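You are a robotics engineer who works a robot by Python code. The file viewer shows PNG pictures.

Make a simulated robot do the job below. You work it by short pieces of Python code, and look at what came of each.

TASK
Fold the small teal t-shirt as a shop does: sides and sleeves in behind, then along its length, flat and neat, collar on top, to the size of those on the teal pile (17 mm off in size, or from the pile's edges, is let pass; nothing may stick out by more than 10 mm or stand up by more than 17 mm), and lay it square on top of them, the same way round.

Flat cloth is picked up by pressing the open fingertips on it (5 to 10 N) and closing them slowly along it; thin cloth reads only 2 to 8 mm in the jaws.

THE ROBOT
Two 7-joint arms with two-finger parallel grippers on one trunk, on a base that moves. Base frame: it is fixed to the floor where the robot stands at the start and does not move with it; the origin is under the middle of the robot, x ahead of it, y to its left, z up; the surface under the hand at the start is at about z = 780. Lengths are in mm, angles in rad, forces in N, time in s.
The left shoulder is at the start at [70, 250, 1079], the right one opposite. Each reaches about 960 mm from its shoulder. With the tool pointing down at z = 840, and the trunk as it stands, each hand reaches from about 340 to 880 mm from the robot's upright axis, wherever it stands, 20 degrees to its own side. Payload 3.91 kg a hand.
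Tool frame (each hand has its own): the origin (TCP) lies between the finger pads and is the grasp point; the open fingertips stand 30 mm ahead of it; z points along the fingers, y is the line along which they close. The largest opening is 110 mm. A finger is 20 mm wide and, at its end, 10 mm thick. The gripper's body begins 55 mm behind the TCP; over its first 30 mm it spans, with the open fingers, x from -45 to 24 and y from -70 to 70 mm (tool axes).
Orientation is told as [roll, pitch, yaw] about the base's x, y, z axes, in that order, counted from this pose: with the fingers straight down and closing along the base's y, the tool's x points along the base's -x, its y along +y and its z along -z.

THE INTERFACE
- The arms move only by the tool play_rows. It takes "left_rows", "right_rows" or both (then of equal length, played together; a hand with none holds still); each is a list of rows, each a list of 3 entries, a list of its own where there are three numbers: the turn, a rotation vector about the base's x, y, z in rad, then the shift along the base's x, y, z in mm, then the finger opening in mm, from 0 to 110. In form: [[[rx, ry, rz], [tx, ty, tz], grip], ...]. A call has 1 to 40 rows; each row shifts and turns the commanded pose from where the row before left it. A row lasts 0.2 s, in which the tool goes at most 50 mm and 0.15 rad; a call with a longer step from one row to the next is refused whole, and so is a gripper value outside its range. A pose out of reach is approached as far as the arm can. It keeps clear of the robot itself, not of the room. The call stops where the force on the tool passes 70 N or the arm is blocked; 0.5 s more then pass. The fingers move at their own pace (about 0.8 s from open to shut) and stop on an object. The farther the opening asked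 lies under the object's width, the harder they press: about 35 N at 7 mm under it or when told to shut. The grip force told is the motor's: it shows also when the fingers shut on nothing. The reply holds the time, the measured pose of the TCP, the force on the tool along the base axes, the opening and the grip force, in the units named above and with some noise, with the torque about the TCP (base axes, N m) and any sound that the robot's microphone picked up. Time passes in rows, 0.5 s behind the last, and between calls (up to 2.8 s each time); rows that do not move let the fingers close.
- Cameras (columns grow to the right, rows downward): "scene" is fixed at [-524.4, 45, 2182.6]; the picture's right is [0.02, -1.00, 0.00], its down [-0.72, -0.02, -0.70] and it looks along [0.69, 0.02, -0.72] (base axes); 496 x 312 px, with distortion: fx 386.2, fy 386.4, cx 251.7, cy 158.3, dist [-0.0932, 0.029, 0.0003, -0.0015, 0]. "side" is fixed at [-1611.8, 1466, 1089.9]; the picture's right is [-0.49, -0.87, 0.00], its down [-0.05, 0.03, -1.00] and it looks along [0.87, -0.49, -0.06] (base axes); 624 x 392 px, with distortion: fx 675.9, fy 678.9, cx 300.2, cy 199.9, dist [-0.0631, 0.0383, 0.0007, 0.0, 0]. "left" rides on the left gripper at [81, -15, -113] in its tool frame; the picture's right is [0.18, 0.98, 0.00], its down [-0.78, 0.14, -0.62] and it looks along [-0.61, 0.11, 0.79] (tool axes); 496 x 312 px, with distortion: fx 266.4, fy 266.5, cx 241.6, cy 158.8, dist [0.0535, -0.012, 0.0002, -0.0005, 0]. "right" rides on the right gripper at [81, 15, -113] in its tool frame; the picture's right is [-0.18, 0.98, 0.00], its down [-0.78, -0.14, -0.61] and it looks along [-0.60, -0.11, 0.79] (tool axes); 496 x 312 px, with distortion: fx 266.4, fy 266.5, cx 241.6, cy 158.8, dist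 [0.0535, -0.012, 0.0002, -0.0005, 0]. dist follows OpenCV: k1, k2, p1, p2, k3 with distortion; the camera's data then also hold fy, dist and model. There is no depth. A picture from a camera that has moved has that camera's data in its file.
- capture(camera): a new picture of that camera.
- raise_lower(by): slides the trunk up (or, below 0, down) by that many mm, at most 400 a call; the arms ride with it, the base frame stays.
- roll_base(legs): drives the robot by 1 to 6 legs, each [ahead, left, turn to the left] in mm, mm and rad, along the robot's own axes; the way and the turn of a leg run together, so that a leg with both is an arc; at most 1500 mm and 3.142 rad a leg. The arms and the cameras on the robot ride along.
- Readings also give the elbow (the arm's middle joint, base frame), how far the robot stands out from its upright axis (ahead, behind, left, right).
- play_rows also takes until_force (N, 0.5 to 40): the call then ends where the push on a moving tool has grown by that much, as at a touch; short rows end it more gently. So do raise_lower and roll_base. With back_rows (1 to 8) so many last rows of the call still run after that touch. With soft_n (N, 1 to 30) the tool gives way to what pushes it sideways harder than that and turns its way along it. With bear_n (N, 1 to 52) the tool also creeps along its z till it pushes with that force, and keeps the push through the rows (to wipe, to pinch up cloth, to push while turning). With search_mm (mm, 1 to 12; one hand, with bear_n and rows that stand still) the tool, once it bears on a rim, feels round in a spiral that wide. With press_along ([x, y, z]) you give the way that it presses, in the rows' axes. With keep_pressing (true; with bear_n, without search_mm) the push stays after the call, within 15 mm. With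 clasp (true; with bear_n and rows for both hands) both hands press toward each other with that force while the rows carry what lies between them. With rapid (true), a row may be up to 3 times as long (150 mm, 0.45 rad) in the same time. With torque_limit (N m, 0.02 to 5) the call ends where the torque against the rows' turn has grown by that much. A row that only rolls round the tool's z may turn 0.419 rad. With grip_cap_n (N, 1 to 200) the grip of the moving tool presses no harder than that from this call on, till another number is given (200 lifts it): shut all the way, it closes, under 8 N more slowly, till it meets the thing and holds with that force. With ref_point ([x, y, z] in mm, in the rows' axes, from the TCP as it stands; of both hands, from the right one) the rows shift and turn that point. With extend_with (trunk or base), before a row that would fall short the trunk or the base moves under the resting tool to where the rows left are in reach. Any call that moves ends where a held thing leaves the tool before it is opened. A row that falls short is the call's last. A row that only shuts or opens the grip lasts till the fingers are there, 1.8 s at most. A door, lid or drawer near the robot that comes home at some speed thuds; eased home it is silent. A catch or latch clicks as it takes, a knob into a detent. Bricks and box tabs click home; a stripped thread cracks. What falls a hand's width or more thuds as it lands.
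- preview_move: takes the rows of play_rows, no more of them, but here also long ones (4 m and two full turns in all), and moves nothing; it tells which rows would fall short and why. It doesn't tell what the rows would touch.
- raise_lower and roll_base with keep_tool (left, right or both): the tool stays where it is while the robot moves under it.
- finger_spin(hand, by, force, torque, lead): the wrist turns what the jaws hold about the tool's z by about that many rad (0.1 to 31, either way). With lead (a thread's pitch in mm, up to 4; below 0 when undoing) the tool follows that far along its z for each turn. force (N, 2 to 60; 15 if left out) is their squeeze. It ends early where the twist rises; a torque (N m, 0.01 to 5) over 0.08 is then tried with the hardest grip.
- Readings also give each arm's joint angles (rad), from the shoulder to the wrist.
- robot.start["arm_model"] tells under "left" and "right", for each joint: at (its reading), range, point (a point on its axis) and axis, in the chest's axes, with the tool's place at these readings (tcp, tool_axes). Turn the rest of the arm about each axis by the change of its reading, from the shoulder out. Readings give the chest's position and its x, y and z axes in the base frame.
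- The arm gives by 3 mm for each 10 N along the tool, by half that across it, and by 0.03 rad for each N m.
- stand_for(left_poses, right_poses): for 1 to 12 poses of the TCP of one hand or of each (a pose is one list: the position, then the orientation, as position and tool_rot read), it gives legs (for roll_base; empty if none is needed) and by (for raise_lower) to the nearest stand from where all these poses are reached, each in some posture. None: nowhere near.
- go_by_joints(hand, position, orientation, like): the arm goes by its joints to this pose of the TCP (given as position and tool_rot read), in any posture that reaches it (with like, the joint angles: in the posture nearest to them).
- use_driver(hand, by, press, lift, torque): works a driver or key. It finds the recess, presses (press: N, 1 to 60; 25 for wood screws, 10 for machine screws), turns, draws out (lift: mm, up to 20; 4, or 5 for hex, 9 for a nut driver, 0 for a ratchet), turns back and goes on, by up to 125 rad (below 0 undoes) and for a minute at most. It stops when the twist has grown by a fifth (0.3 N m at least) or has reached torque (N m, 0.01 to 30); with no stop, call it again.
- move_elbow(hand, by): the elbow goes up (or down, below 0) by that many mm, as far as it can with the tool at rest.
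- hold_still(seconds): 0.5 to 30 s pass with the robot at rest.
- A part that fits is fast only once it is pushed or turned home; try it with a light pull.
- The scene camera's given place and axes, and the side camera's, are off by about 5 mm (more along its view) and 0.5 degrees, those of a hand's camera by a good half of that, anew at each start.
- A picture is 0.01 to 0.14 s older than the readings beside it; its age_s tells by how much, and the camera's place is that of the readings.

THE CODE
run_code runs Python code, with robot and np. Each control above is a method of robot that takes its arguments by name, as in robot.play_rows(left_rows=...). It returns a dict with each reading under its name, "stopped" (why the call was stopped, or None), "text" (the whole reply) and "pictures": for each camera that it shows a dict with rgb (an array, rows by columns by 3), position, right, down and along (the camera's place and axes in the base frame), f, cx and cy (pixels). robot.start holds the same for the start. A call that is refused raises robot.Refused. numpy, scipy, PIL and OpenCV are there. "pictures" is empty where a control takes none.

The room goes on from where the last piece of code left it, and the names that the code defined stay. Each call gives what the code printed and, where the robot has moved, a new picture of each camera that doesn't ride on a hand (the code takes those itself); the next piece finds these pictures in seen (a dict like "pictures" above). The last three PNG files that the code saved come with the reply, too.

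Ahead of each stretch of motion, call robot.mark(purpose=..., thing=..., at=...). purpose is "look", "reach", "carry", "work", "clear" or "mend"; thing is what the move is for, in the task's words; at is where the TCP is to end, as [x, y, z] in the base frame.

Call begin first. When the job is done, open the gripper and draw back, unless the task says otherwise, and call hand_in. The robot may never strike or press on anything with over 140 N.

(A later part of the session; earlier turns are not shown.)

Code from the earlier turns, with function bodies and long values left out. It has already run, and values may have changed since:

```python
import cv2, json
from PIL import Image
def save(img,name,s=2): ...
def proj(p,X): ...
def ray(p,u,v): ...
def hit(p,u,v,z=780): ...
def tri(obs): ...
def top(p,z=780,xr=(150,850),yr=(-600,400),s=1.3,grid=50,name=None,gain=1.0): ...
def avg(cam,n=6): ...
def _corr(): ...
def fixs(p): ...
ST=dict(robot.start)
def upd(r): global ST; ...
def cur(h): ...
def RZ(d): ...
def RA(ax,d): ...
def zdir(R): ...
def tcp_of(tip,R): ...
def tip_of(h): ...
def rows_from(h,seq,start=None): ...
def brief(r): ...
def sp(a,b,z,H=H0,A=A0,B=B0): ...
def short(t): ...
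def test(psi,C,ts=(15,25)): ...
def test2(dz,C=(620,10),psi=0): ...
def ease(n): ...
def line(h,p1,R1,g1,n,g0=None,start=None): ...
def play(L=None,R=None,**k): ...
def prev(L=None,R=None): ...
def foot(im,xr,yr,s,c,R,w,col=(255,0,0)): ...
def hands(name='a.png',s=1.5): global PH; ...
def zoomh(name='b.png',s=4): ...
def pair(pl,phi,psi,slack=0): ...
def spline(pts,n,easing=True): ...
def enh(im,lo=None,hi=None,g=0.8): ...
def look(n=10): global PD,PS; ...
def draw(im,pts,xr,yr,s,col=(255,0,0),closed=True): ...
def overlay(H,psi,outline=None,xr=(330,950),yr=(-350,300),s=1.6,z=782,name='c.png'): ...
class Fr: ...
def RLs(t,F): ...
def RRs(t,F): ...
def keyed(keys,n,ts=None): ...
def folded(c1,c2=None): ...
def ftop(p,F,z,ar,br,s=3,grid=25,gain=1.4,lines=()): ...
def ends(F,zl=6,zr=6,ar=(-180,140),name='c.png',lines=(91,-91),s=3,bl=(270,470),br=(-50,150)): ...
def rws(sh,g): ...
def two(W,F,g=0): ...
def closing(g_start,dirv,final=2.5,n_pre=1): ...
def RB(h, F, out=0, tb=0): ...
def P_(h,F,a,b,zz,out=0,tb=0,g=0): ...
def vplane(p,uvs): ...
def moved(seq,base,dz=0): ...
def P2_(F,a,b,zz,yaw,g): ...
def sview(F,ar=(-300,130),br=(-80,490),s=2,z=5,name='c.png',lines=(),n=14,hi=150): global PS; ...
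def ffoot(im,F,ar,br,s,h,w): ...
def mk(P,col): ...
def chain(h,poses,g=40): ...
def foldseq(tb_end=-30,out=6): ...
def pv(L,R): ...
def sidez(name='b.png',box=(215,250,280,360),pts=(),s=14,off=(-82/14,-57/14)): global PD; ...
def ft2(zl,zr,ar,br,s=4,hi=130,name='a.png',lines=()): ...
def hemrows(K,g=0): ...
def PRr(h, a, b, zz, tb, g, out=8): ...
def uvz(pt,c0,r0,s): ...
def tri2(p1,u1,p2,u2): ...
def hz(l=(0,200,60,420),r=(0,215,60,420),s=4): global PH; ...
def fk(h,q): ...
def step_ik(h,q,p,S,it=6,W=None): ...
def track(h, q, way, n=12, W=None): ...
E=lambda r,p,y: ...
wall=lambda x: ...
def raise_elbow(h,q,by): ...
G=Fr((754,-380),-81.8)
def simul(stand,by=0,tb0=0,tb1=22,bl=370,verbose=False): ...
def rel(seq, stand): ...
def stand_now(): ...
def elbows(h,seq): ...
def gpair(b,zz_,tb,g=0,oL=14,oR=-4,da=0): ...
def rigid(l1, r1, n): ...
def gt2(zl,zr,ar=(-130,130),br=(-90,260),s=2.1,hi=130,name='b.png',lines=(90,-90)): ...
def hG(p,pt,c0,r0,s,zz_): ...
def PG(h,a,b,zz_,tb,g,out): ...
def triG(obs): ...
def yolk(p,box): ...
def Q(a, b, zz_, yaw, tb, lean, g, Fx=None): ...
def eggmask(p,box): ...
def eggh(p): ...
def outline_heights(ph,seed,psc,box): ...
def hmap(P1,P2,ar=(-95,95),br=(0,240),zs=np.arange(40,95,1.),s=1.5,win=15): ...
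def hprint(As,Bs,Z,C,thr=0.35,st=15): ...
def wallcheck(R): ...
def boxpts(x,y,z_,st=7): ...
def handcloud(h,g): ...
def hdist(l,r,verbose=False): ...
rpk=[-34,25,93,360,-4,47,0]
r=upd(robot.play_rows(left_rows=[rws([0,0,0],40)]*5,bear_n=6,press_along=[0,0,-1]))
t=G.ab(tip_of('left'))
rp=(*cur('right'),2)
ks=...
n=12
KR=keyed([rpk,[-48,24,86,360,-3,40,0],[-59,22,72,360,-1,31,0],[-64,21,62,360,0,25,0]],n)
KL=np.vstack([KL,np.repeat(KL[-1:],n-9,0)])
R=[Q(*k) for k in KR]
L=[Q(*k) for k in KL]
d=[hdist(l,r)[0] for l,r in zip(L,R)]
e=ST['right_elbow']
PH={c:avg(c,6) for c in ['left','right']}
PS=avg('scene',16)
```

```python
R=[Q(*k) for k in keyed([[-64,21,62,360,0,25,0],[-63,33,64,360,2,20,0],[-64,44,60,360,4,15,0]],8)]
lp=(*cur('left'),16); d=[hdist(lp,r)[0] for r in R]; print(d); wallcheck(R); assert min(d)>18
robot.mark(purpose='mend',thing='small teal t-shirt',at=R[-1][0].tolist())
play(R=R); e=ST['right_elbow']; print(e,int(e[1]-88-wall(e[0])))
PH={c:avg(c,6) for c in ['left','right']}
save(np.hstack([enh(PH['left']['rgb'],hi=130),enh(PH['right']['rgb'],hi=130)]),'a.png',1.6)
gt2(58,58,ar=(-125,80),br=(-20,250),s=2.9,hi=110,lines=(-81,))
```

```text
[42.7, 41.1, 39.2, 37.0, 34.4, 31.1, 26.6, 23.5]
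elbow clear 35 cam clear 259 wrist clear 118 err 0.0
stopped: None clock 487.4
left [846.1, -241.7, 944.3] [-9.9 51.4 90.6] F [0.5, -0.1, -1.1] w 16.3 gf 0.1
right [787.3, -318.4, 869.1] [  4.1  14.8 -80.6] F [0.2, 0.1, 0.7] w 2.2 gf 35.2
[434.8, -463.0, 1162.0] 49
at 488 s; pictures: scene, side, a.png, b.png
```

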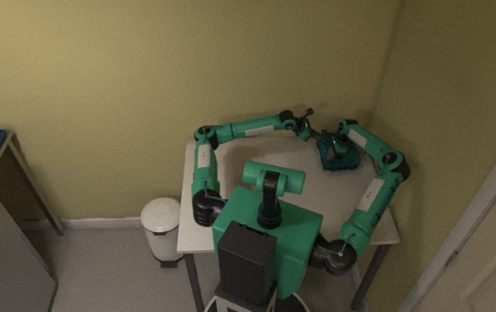

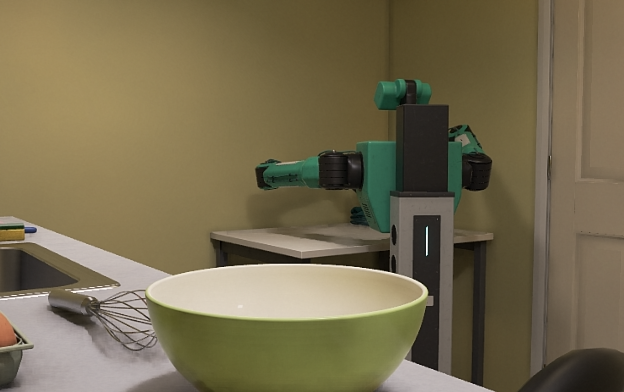

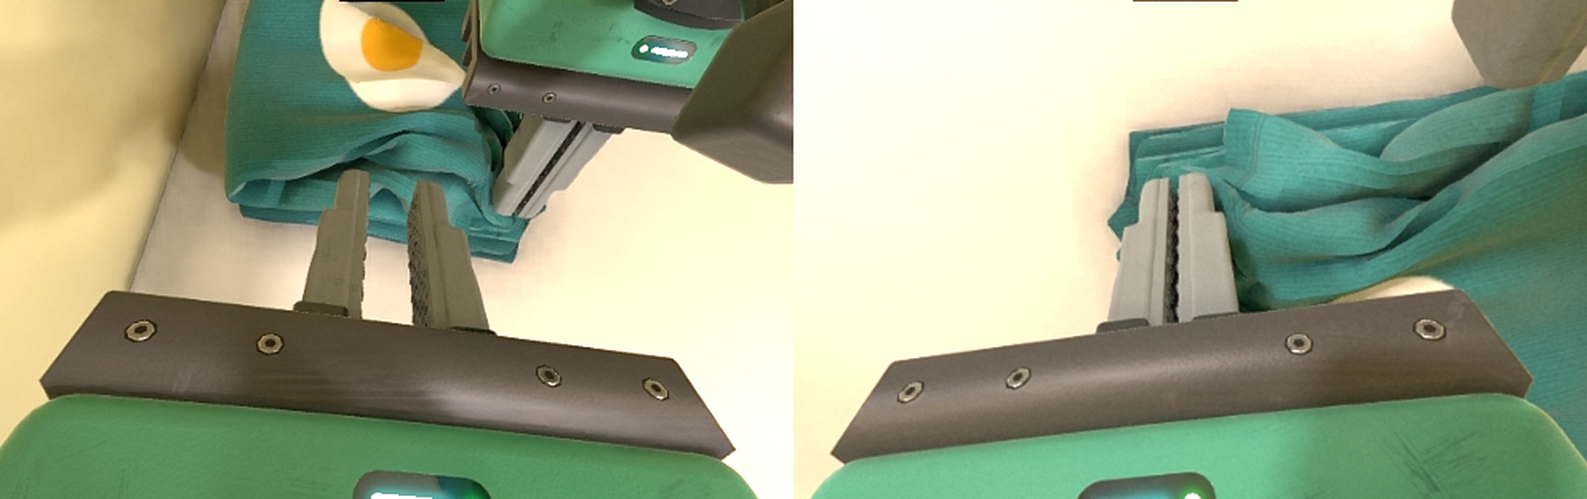

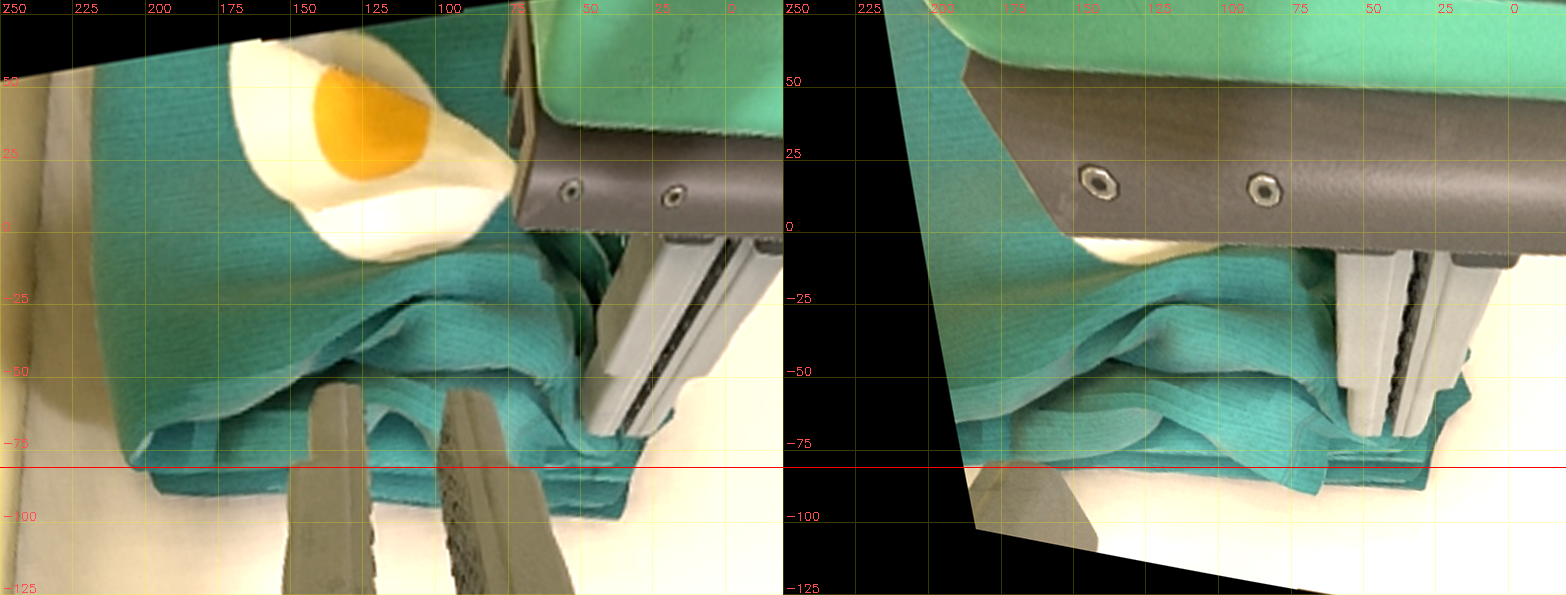

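```python
ks=[[-64,44,60,360,4,15,0],[-66,36,54,360,4,15,0],[-67,30,51,360,4,15,0]]
R=[Q(*k) for k in keyed(ks,4)]+[Q(-67,30-(g-2)/2,51,360,4,15,g) for g in (12,20,24)]
ks=[[-67,19,51,360,4,15,24],[-67,17,72,360,4,16,24],[-45,20,115,360,4,22,24],[15,55,160,360,8,26,24],[70,100,190,360,12,18,24]]
R+=[Q(*k) for k in keyed(ks,15,[0,.22,.48,.76,1])]
d=[hdist(lp,r)[0] for r in R]; print(d); wallcheck(R); assert min(d)>18 and prev(R=R)
robot.mark(purpose='clear',thing='small teal t-shirt',at=R[-1][0].tolist())
play(R=R); e=ST['right_elbow']; print(e,int(e[1]-88-wall(e[0])))
PH={c:avg(c,6) for c in ['left','right']}
save(np.hstack([enh(PH['left']['rgb'],hi=130),enh(PH['right']['rgb'],hi=130)]),'a.png',1.6)
gt2(60,60,ar=(-125,130),br=(-20,250),s=2.9,hi=110,lines=(-81,99))
PS=avg('scene',16); save(enh(PS['rgb'][122:178,305:372],hi=130),'c.png',14)
for c in PH: print(c,G.ab(PH[c]['position']))
```

```text
[22.4, 20.6, 19.9, 19.8, 20.7, 21.5, 21.8, 22.8, 25.0, 27.3, 30.4, 39.2, 55.7, 62.1, 63.8, 71.8, 87.9, 105.7, 122.2, 136.7, 148.3, 157.5]
elbow clear 22 cam clear 146 wrist clear 9 err 0.0
every row is in reach
stopped: None clock 492.4
left [846.3, -241.4, 944.8] [-9.9 51.4 90.6] F [0.5, 0.2, -1.2] w 16.3 gf 0.1
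right [860.6, -444.4, 997.4] [ 12.6  17.8 -78. ] F [0.3, 0.3, 0.5] w 24.1 gf 0.0
[466.1, -427.0, 1140.1] 83
left [-163.2  110.9  298.1]
right [ 38.2  82.8 350.1]
at 492 s; pictures: scene, side, a.png, b.png, c.png
```

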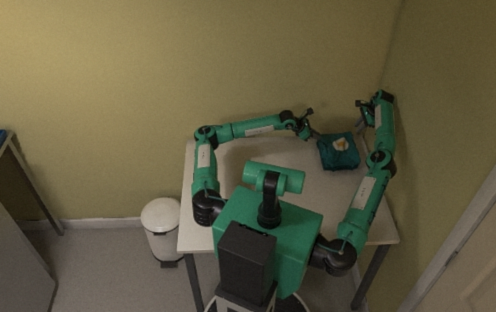

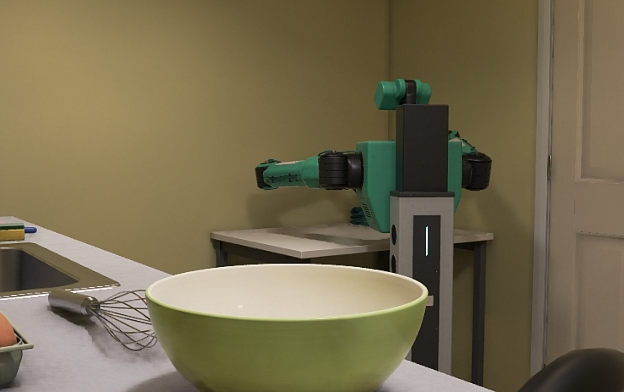

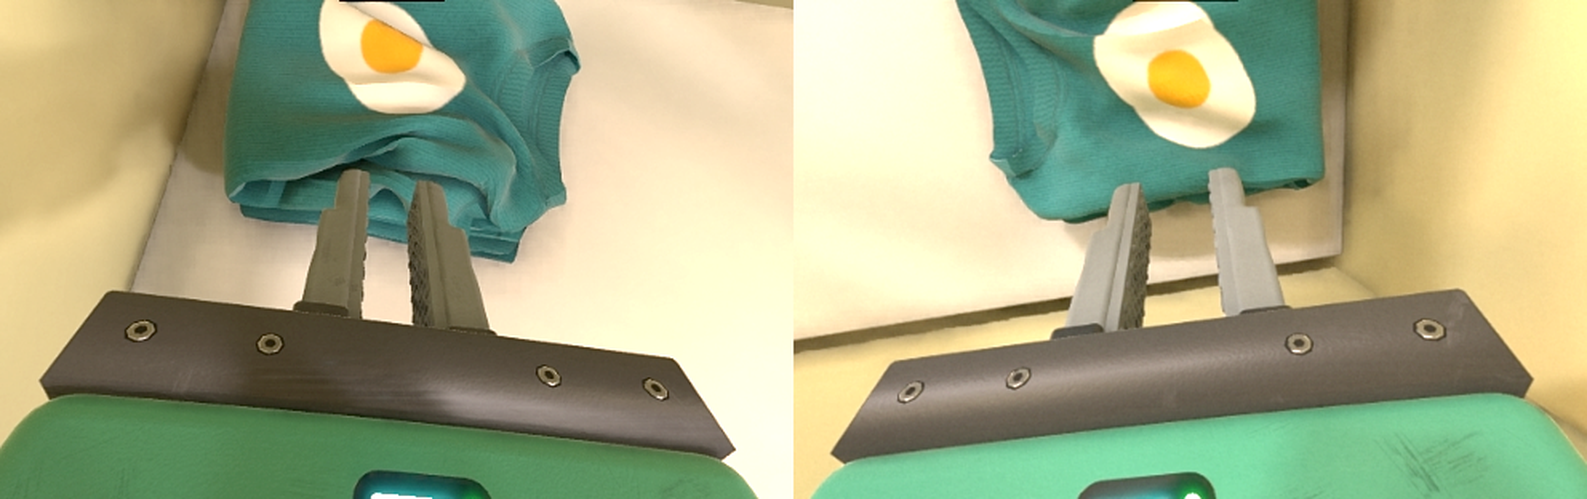

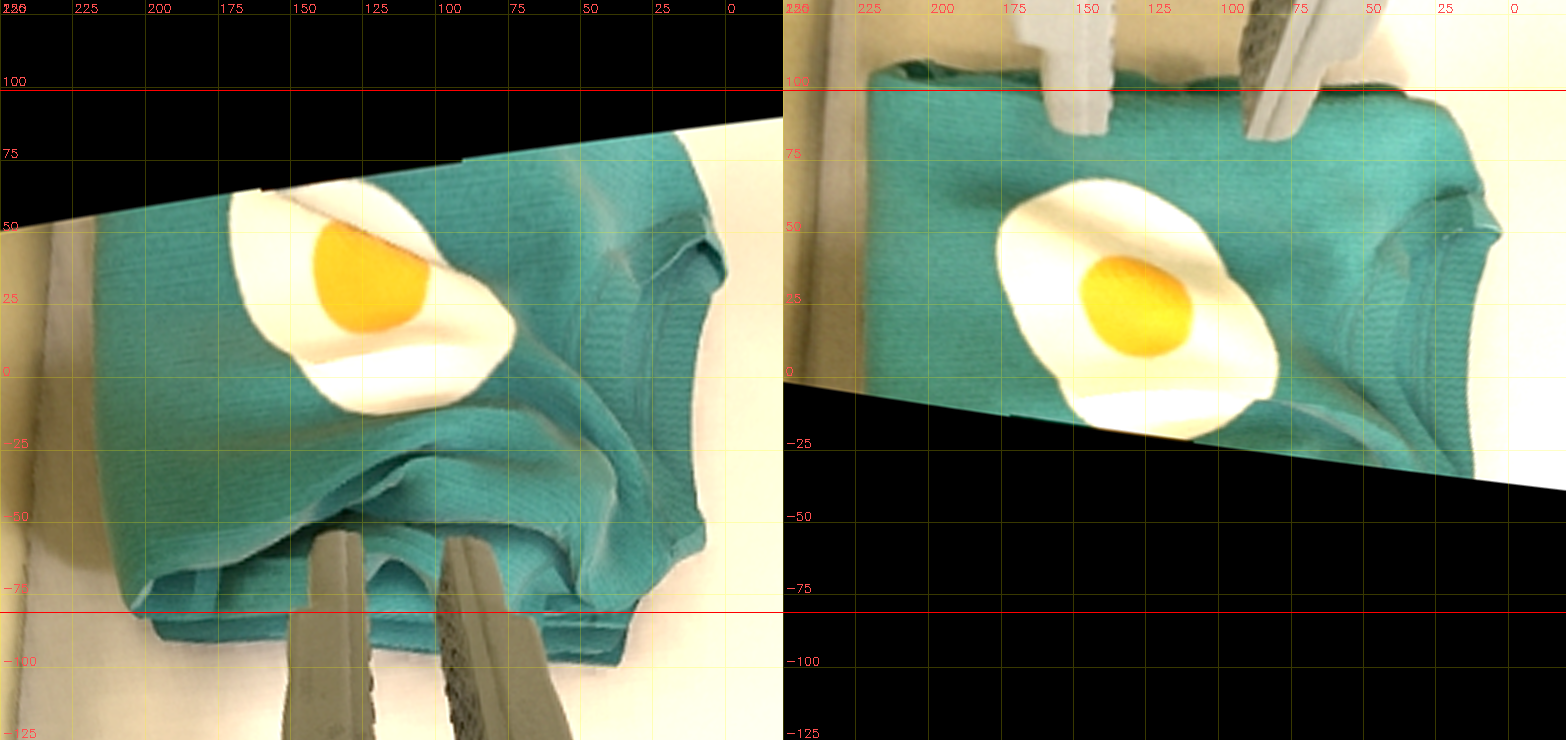

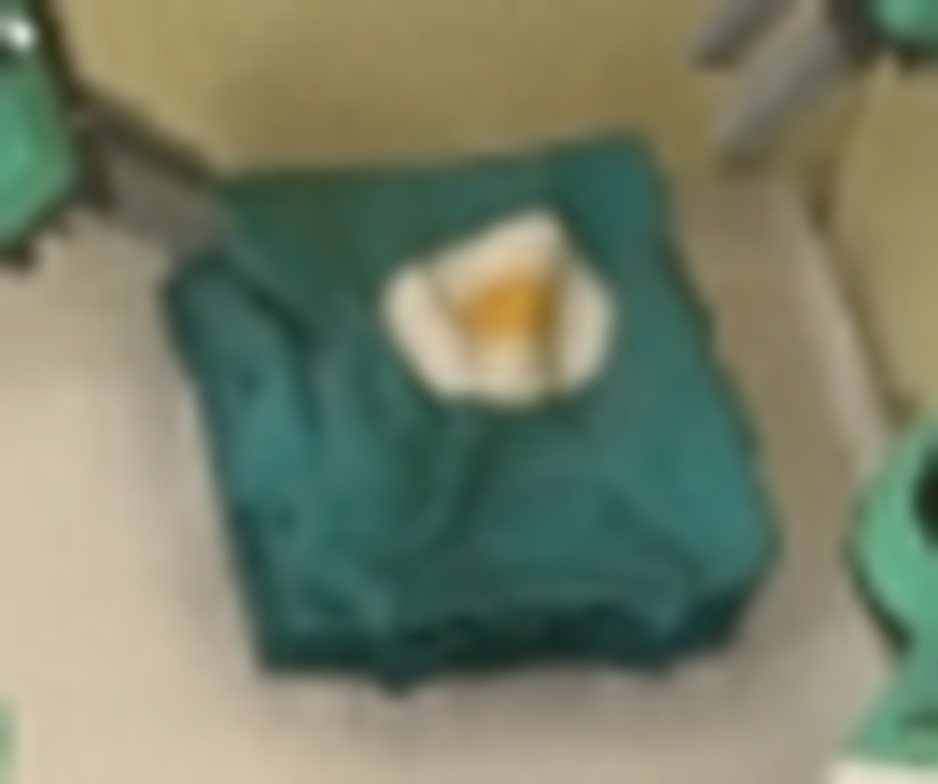

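```python
R=[Q(*k) for k in keyed([[70,100,190,360,12,18,24],[-5,112,180,360,6,20,12]],7)]
d=[hdist(lp,r)[0] for r in R]; print(d); wallcheck(R); assert min(d)>25 and prev(R=R)
robot.mark(purpose='look',thing='small teal t-shirt',at=R[-1][0].tolist())
Pr0=PH['right']
play(R=R); e=ST['right_elbow']; print(e,int(e[1]-88-wall(e[0])))
PH={c:avg(c,10) for c in ['left','right']}
for c in PH: print(c,G.ab(PH[c]['position']))
gt2(68,68,ar=(-110,60),br=(0,230),s=3.4,hi=105,lines=(-81,))
hm=hmap(PH['left'],PH['right'],ar=(-95,95),zs=np.arange(38,105,1.),win=11)
As,Bs,Z,C=hm
bs=np.arange(210,20,-10); print('     '+' '.join('%3d'%b for b in bs))
for a in np.arange(30,-90,-8):
    i=np.argmin(abs(As-a)); print('%4d '%a+' '.join(('%3d'%Z[i,j] if C[i,j]>.45 else '  .') for j in [np.argmin(abs(Bs-b)) for b in bs]))
```

```text
[150.3, 139.8, 127.0, 113.4, 100.7, 90.3, 83.3]
elbow clear 91 cam clear 153 wrist clear 16 err 0.0
every row is in reach
stopped: None clock 495.1
left [846.3, -241.3, 944.9] [-9.9 51.5 90.6] F [0.4, -0.4, -0.5] w 16.3 gf 0.1
right [860.6, -370.5, 988.3] [  6.8  19.6 -79.5] F [0.3, 0.2, 0.5] w 13.3 gf 0.0
[475.9, -405.9, 1144.1] 103
left [-163.5  111.1  298.1]
right [-31.5 106.2 342.3]
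     210 200 190 180 170 160 150 140 130 120 110 100  90  80  70  60  50  40  30
  30   .   .   .   .   .   .   .   .   .  74   .   .   .   .  39   .   .   .   .
  22   .   .   .   .   .  84  76  79  79   .   .   .   .  49  46   .   .   .  99
  14   .   .   .   .  86  84  85  87  87  68   .   .   .  54  50   .   .   .   .
   6   .   .   .   .  76  75  74  89  91   .   .   .  71  61  55   .   .   .   .
  -2   .   .   .   .   .  74   .   .  74  75  77  63  64  66   .  75  45  40   .
 -10   .   .   .   .   .  76  80  80  74  75  71  69  65  65   .  43  73  40  48
 -18   .   .   .   .   .   .  80  78  74  73  72  70   .  78  74  78  73  69  49
 -26   .   .   .   .   .   .   .  76  73  73  72  55  51  79  75  79   .  69  90
 -34   .   .   .   .   .   .   .   .   .  78  78  79  78  77   .   .  95   .  86
 -42   .   .   .   .   .   .   .  63  78  60  78  80  78  78  78   .   .   .   .
 -50   .   .   .   .   .  65  65  63  66   .  66  67  69  73   .   .   .   .   .
 -58   .   .   .   .  62  65  65  64   .   .  66  67  69  73  73  71   .   .   .
 -66   .   .  68  63  62  64  64   .   .   .  93   .   .  72   .  70   .   .   .
 -74   .   .  69   .   .   .  79  79  90   .  93   . 101   .   .   .   .  39   .
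 -82   .   .   .   .   .   .   .   .   .   .   .   .   .   .   .   .   .   .   .
at 495 s; pictures: scene, side, b.png
```

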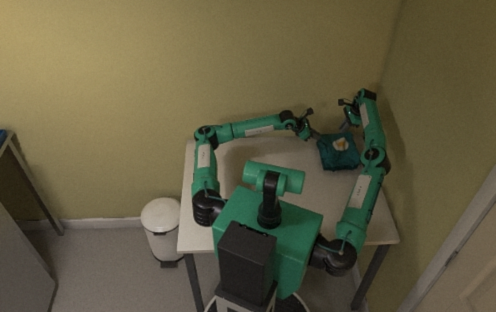

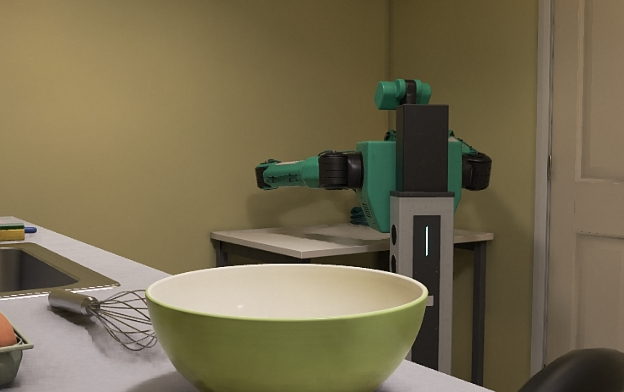

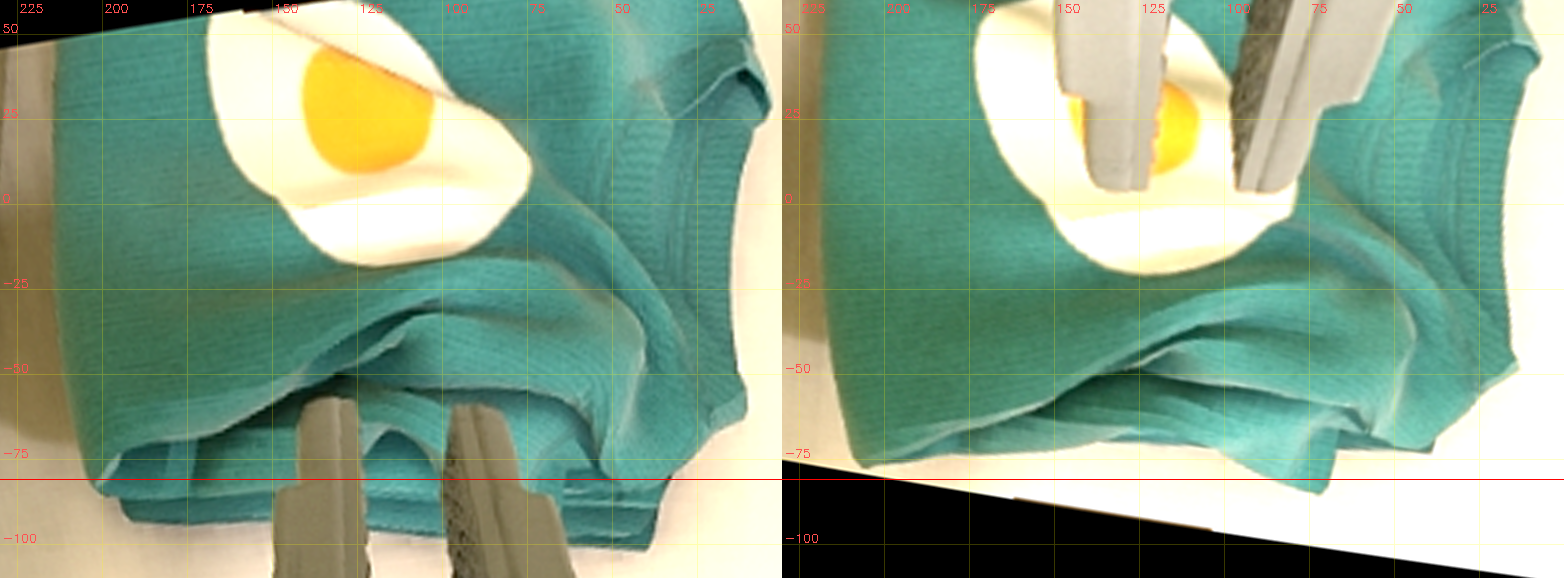

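```python
rp=(*cur('right'),12)
for yaw in (90,270):
    ks=[[-100,112,146,180,6,-52,16],[-112,125,125,(180+yaw)/2,3,-60,28],[-108,138,98,yaw,0,-69,36],[-92,140,88,yaw,0,-70,36]]
    L=[Q(*k) for k in keyed(ks,16,[0,.4,.85,1])]+[Q(-60,140,74,yaw,0,-70,36),Q(-35,140,74,yaw,0,-70,36),Q(-45,148,90,yaw,0,-70,0),Q(-62,156,60,yaw,0,-66,0)]
    print(yaw,min(hdist(l,rp)[0] for l in L)); 
    t=robot.preview_move(left_rows=rows_from('left',L))['text'] if 1 else ''
    print(short(t))
    o=elbows('left',L); print(o[-3],o[-1])
```

```text
90 77.9
every row is in reach
(array([ 1.22,  0.43, -1.26,  1.29, -1.44,  0.46, -2.09]), np.float64(0.0), array([706., 220., 918.])) (array([ 1.22,  0.48, -1.27,  1.3 , -1.42,  0.52, -2.1 ]), np.float64(0.0), array([707., 238., 923.]))
270 77.4
every row is in reach
(array([ 1.19,  0.43, -1.22,  1.29, -1.47,  0.48,  1.06]), np.float64(0.0), array([703., 219., 911.])) (array([ 1.2 ,  0.47, -1.23,  1.3 , -1.46,  0.54,  1.05]), np.float64(0.0), array([704., 237., 915.]))
at 495 s; pictures: scene, side
```

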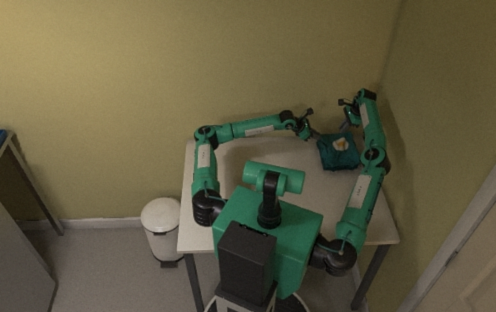

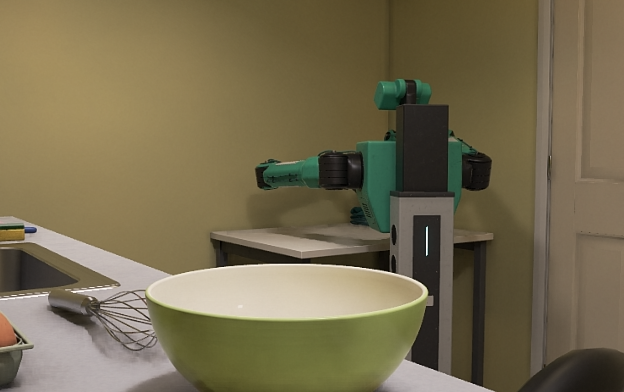

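```python
yaw=90
ks=[[-100,112,146,180,6,-52,16],[-112,125,128,135,3,-60,28],[-104,138,100,yaw+3,0,-69,36],[-88,140,88,yaw,0,-70,36]]
L=[Q(*k) for k in keyed(ks,16,[0,.4,.85,1])]
robot.mark(purpose='reach',thing='small teal t-shirt',at=Q(-35,140,74,yaw,0,-70,36)[0].tolist())
play(L=L); print(ST['left_elbow'],ST['left_joint angles'])
PH={c:avg(c,8) for c in ['left','right']}
for c in PH: print(c,G.ab(PH[c]['position']))
save(enh(PH['left']['rgb'],hi=110),'a.png',3)
save(enh(PH['right']['rgb'][0:200,80:400],hi=110),'b.png',4)
```

```text
Traceback (most recent call last):
  File "code201", line 5, in <module>
    play(L=L); print(ST['left_elbow'],ST['left_joint angles'])
    ~~~~^^^^^
  File "code8", line 12, in play
    r=upd(robot.play_rows(**a,**k)); brief(r); return r
          ~~~~~~~~~~~~~~~^^^^^^^^^
Refused: row 9 steps farther than a row can; nothing moved
at 495 s; pictures: scene, side
```

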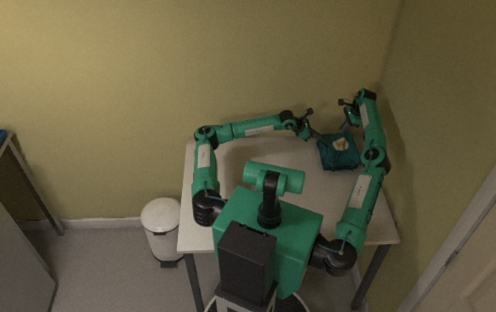

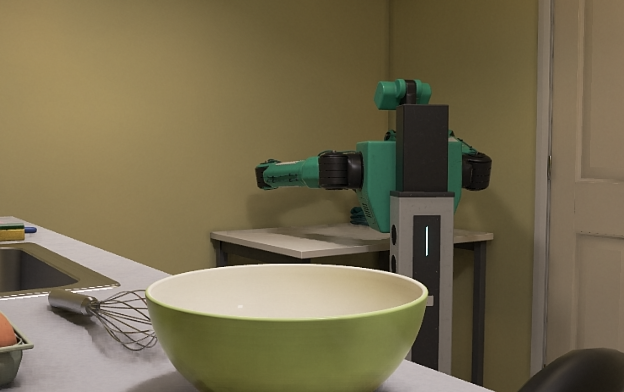

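```python
L=[Q(*k) for k in keyed(ks,19,[0,.42,.9,1])]
print(max(np.linalg.norm(r[0]) for r in rows_from('left',L)))
play(L=L); print(ST['left_elbow'],ST['left_joint angles'])
PH={c:avg(c,8) for c in ['left','right']}
for c in PH: print(c,G.ab(PH[c]['position']))
save(enh(PH['left']['rgb'],hi=110),'a.png',3)
save(enh(PH['right']['rgb'][0:200,80:400],hi=110),'b.png',4)
```

```text
0.11572917032767568
stopped: None clock 499.8
left [875.6, -244.8, 878.3] [-70.2   0.2   8.1] F [0.0, -0.1, -0.9] w 35.5 gf 0.1
right [860.6, -370.5, 988.4] [  6.8  19.6 -79.5] F [0.3, 0.2, 0.5] w 13.3 gf 0.1
[706.1, 276.0, 924.0] [1.211, 0.578, -1.253, 1.461, -1.461, 0.463, -2.019]
left [-217.9   58.7  150. ]
right [-31.5 106.3 342.4]
at 500 s; pictures: scene, side, a.png, b.png
```

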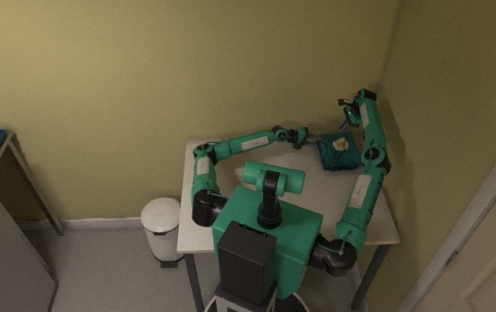

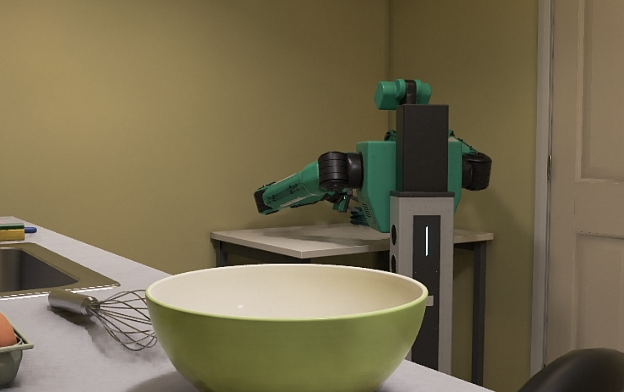

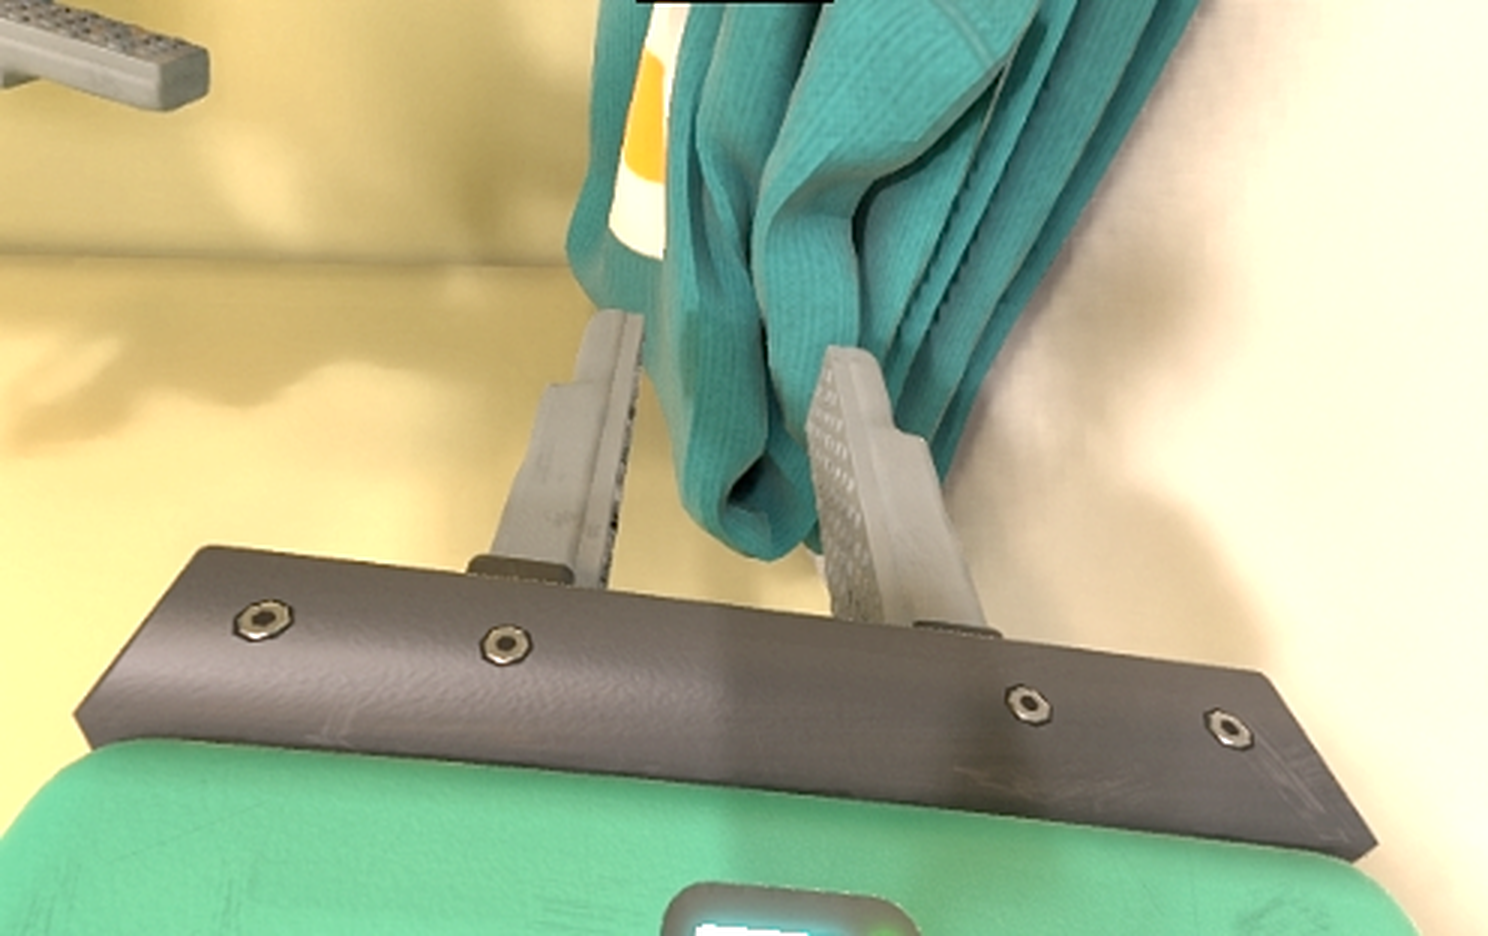

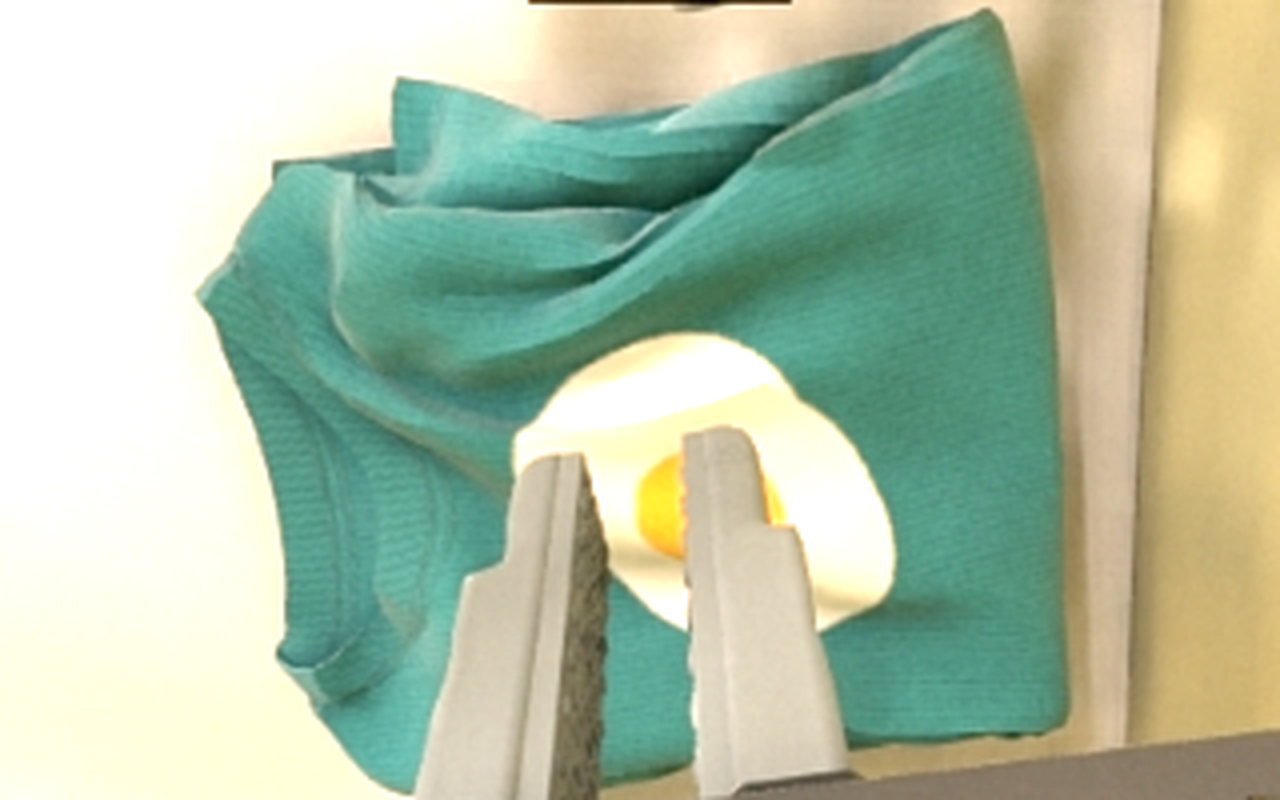

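```python
def vside(p,a0,br=(20,240),zr=(0,115),s=6,hi=110):
    Bs=np.arange(br[1],br[0],-1/s); Zs=np.arange(zr[1],zr[0],-1/s); z_,b_=np.meshgrid(Zs,Bs,indexing='ij')
    X=G.H+a0*G.A+b_[...,None]*G.B+z_[...,None]*np.array([0,0,1.])
    uv=np.nan_to_num(proj(p,X),nan=-10).astype(np.float32)
    im=cv2.remap(enh(p['rgb'],hi=hi),uv[...,0],uv[...,1],cv2.INTER_CUBIC).copy()
    for b in range(int(np.ceil(br[0]/20))*20,br[1],20):
        x=int((br[1]-b)*s); im[::4,x]=(255,255,0); cv2.putText(im,str(b),(x+2,14),0,.5,(255,0,0),1)
    for z in range(int(np.ceil(zr[0]/10))*10+0,zr[1],10):
        y=min(int((zr[1]-z)*s),im.shape[0]-1); im[y,::4]=(255,255,0); cv2.putText(im,str(z),(2,y-2),0,.5,(255,0,0),1)
    return im
print(G.H)
Image.fromarray(vside(PH['left'],-55,br=(60,230),zr=(20,105),s=8)).save('a.png')
```

```text
[ 754. -380.  780.]
Traceback (most recent call last):
  File "code203", line 12, in <module>
    Image.fromarray(vside(PH['left'],-55,br=(60,230),zr=(20,105),s=8)).save('a.png')
                    ~~~~~^^^^^^^^^^^^^^^^^^^^^^^^^^^^^^^^^^^^^^^^^^^^
  File "code203", line 7, in vside
    x=int((br[1]-b)*s); im[::4,x]=(255,255,0); cv2.putText(im,str(b),(x+2,14),0,.5,(255,0,0),1)
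                        ~~^^^^^^^
IndexError: index 1360 is out of bounds for axis 1 with size 1360
at 500 s; pictures: none, as the robot has not moved
```

```python
Image.fromarray(vside(PH['left'],-55,br=(62,230),zr=(22,105),s=8)).save('a.png')
```

```text
at 500 s; pictures: a.png
```

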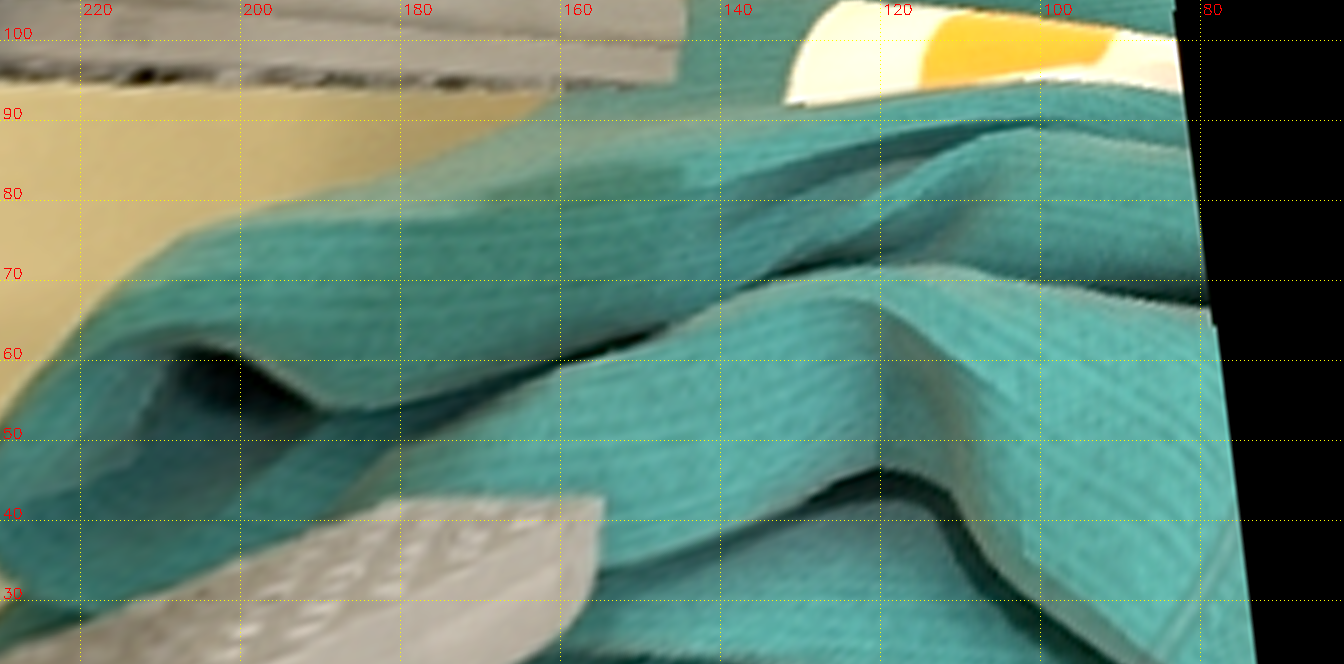

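```python
ks=[[-88,140,88,90,0,-70,36],[-66,141,94,90,0,-70,36],[-55,141,88,90,0,-70,36],[-54,141,75,90,0,-70,36]]
L=[Q(*k) for k in keyed(ks,9)]
rp=(*cur('right'),12); print(min(hdist(l,rp)[0] for l in L))
play(L=L); print(ST['left_elbow'])
PH={c:avg(c,8) for c in ['left','right']}
save(np.rot90(enh(PH['left']['rgb'][0:220,150:400],hi=110),-1)[:,::-1][:,::-1],'a.png',4)
save(enh(PH['right']['rgb'][0:130,130:350],hi=110),'b.png',6)
```

```text
70.3
stopped: None clock 501.9
left [881.6, -279.5, 865.1] [-69.7   0.2   8.1] F [0.6, 0.0, -0.8] w 35.1 gf 0.1
right [860.6, -370.6, 988.4] [  6.8  19.6 -79.5] F [0.3, 0.2, 0.5] w 13.3 gf 0.1
[707.8, 239.1, 917.9]
at 504 s; pictures: scene, side, a.png, b.png
```

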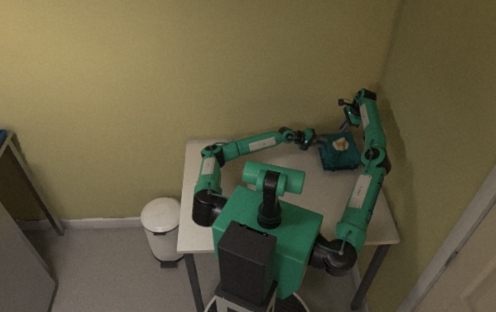

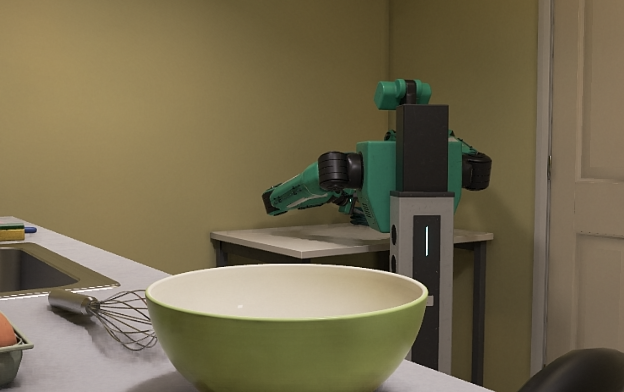

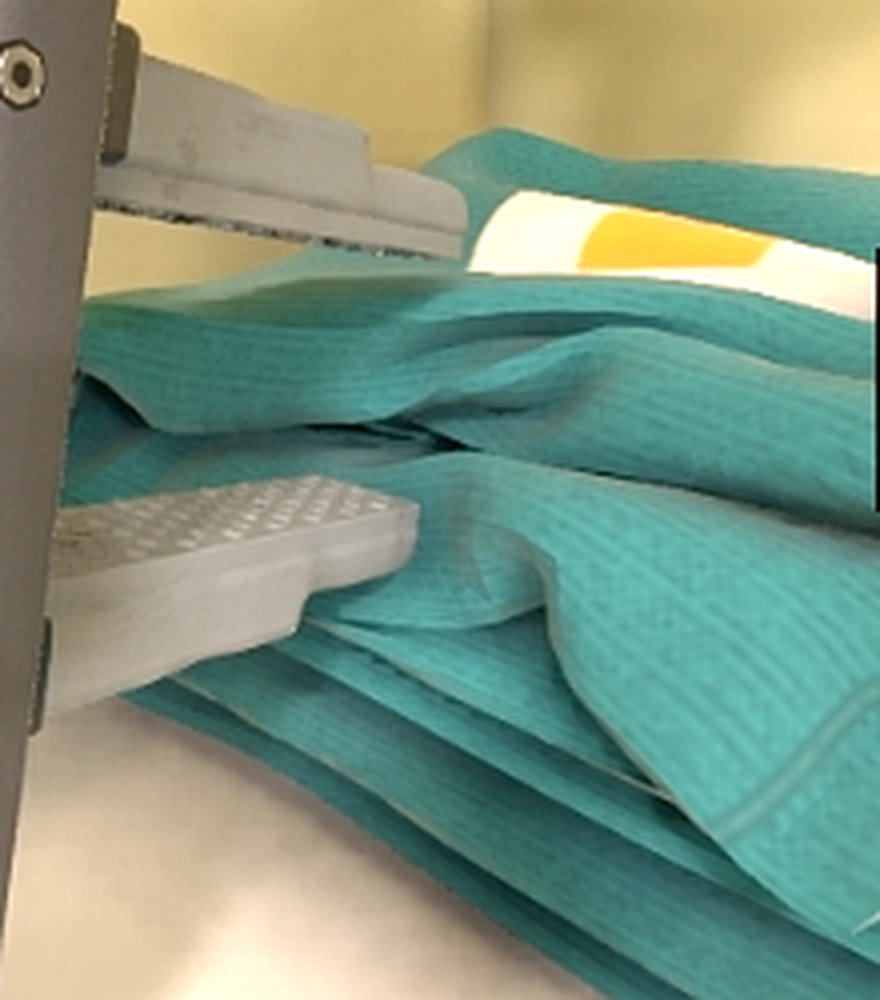

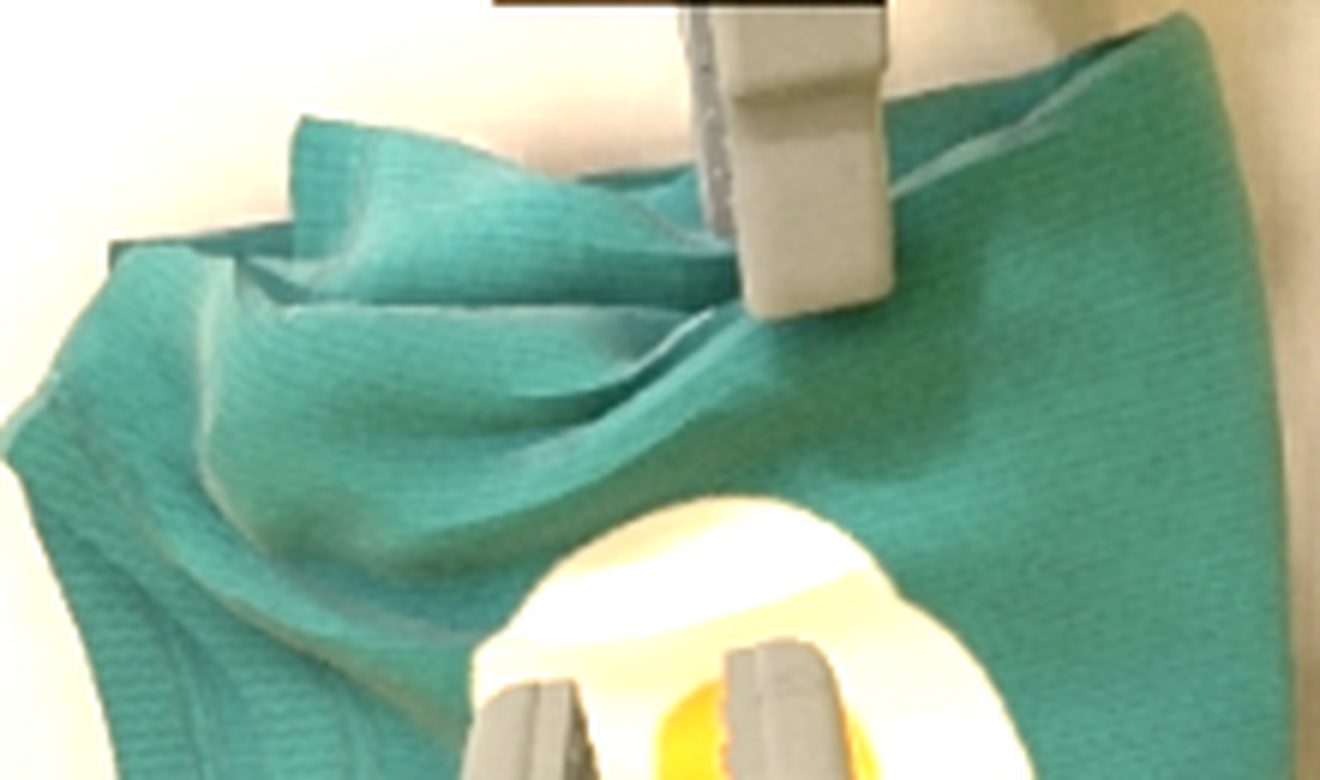

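```python
Image.fromarray(np.vstack([vside(PH['left'],-52,br=(102,190),zr=(42,95),s=10),vside(PH['left'],-60,br=(102,190),zr=(42,95),s=10)])).save('a.png')
```

```text
at 504 s; pictures: a.png
```

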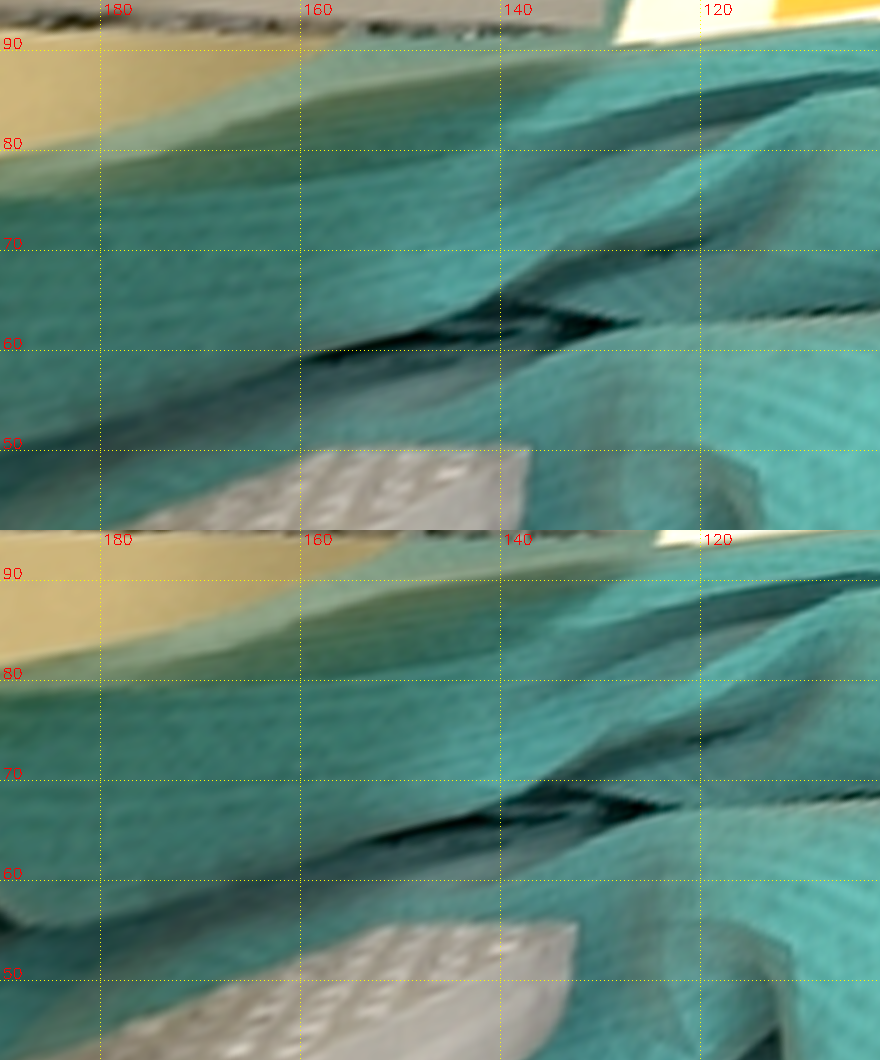

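```python
ks=[[-54,141,75,90,0,-70,36],[-50,143,77.5,90,0,-70,36],[-40,143,78,90,0,-70,36],[-29,143,80,90,0,-70,36]]
L=[Q(*k) for k in keyed(ks,8)]
print(min(hdist(l,rp)[0] for l in L))
play(L=L)
PH={c:avg(c,8) for c in ['left','right']}
save(np.rot90(enh(PH['left']['rgb'][0:220,150:400],hi=110),-1),'a.png',4)
save(enh(PH['right']['rgb'][0:130,130:350],hi=110),'b.png',6)
```

```text
70.6
stopped: None clock 505.8
left [887.5, -302.8, 870.8] [-69.7  -0.2   8.1] F [0.3, 0.3, -1.0] w 35.5 gf 0.2
right [860.6, -370.7, 988.3] [  6.8  19.6 -79.5] F [0.3, 0.3, 0.6] w 13.3 gf 0.2
at 507 s; pictures: scene, side, a.png, b.png
```

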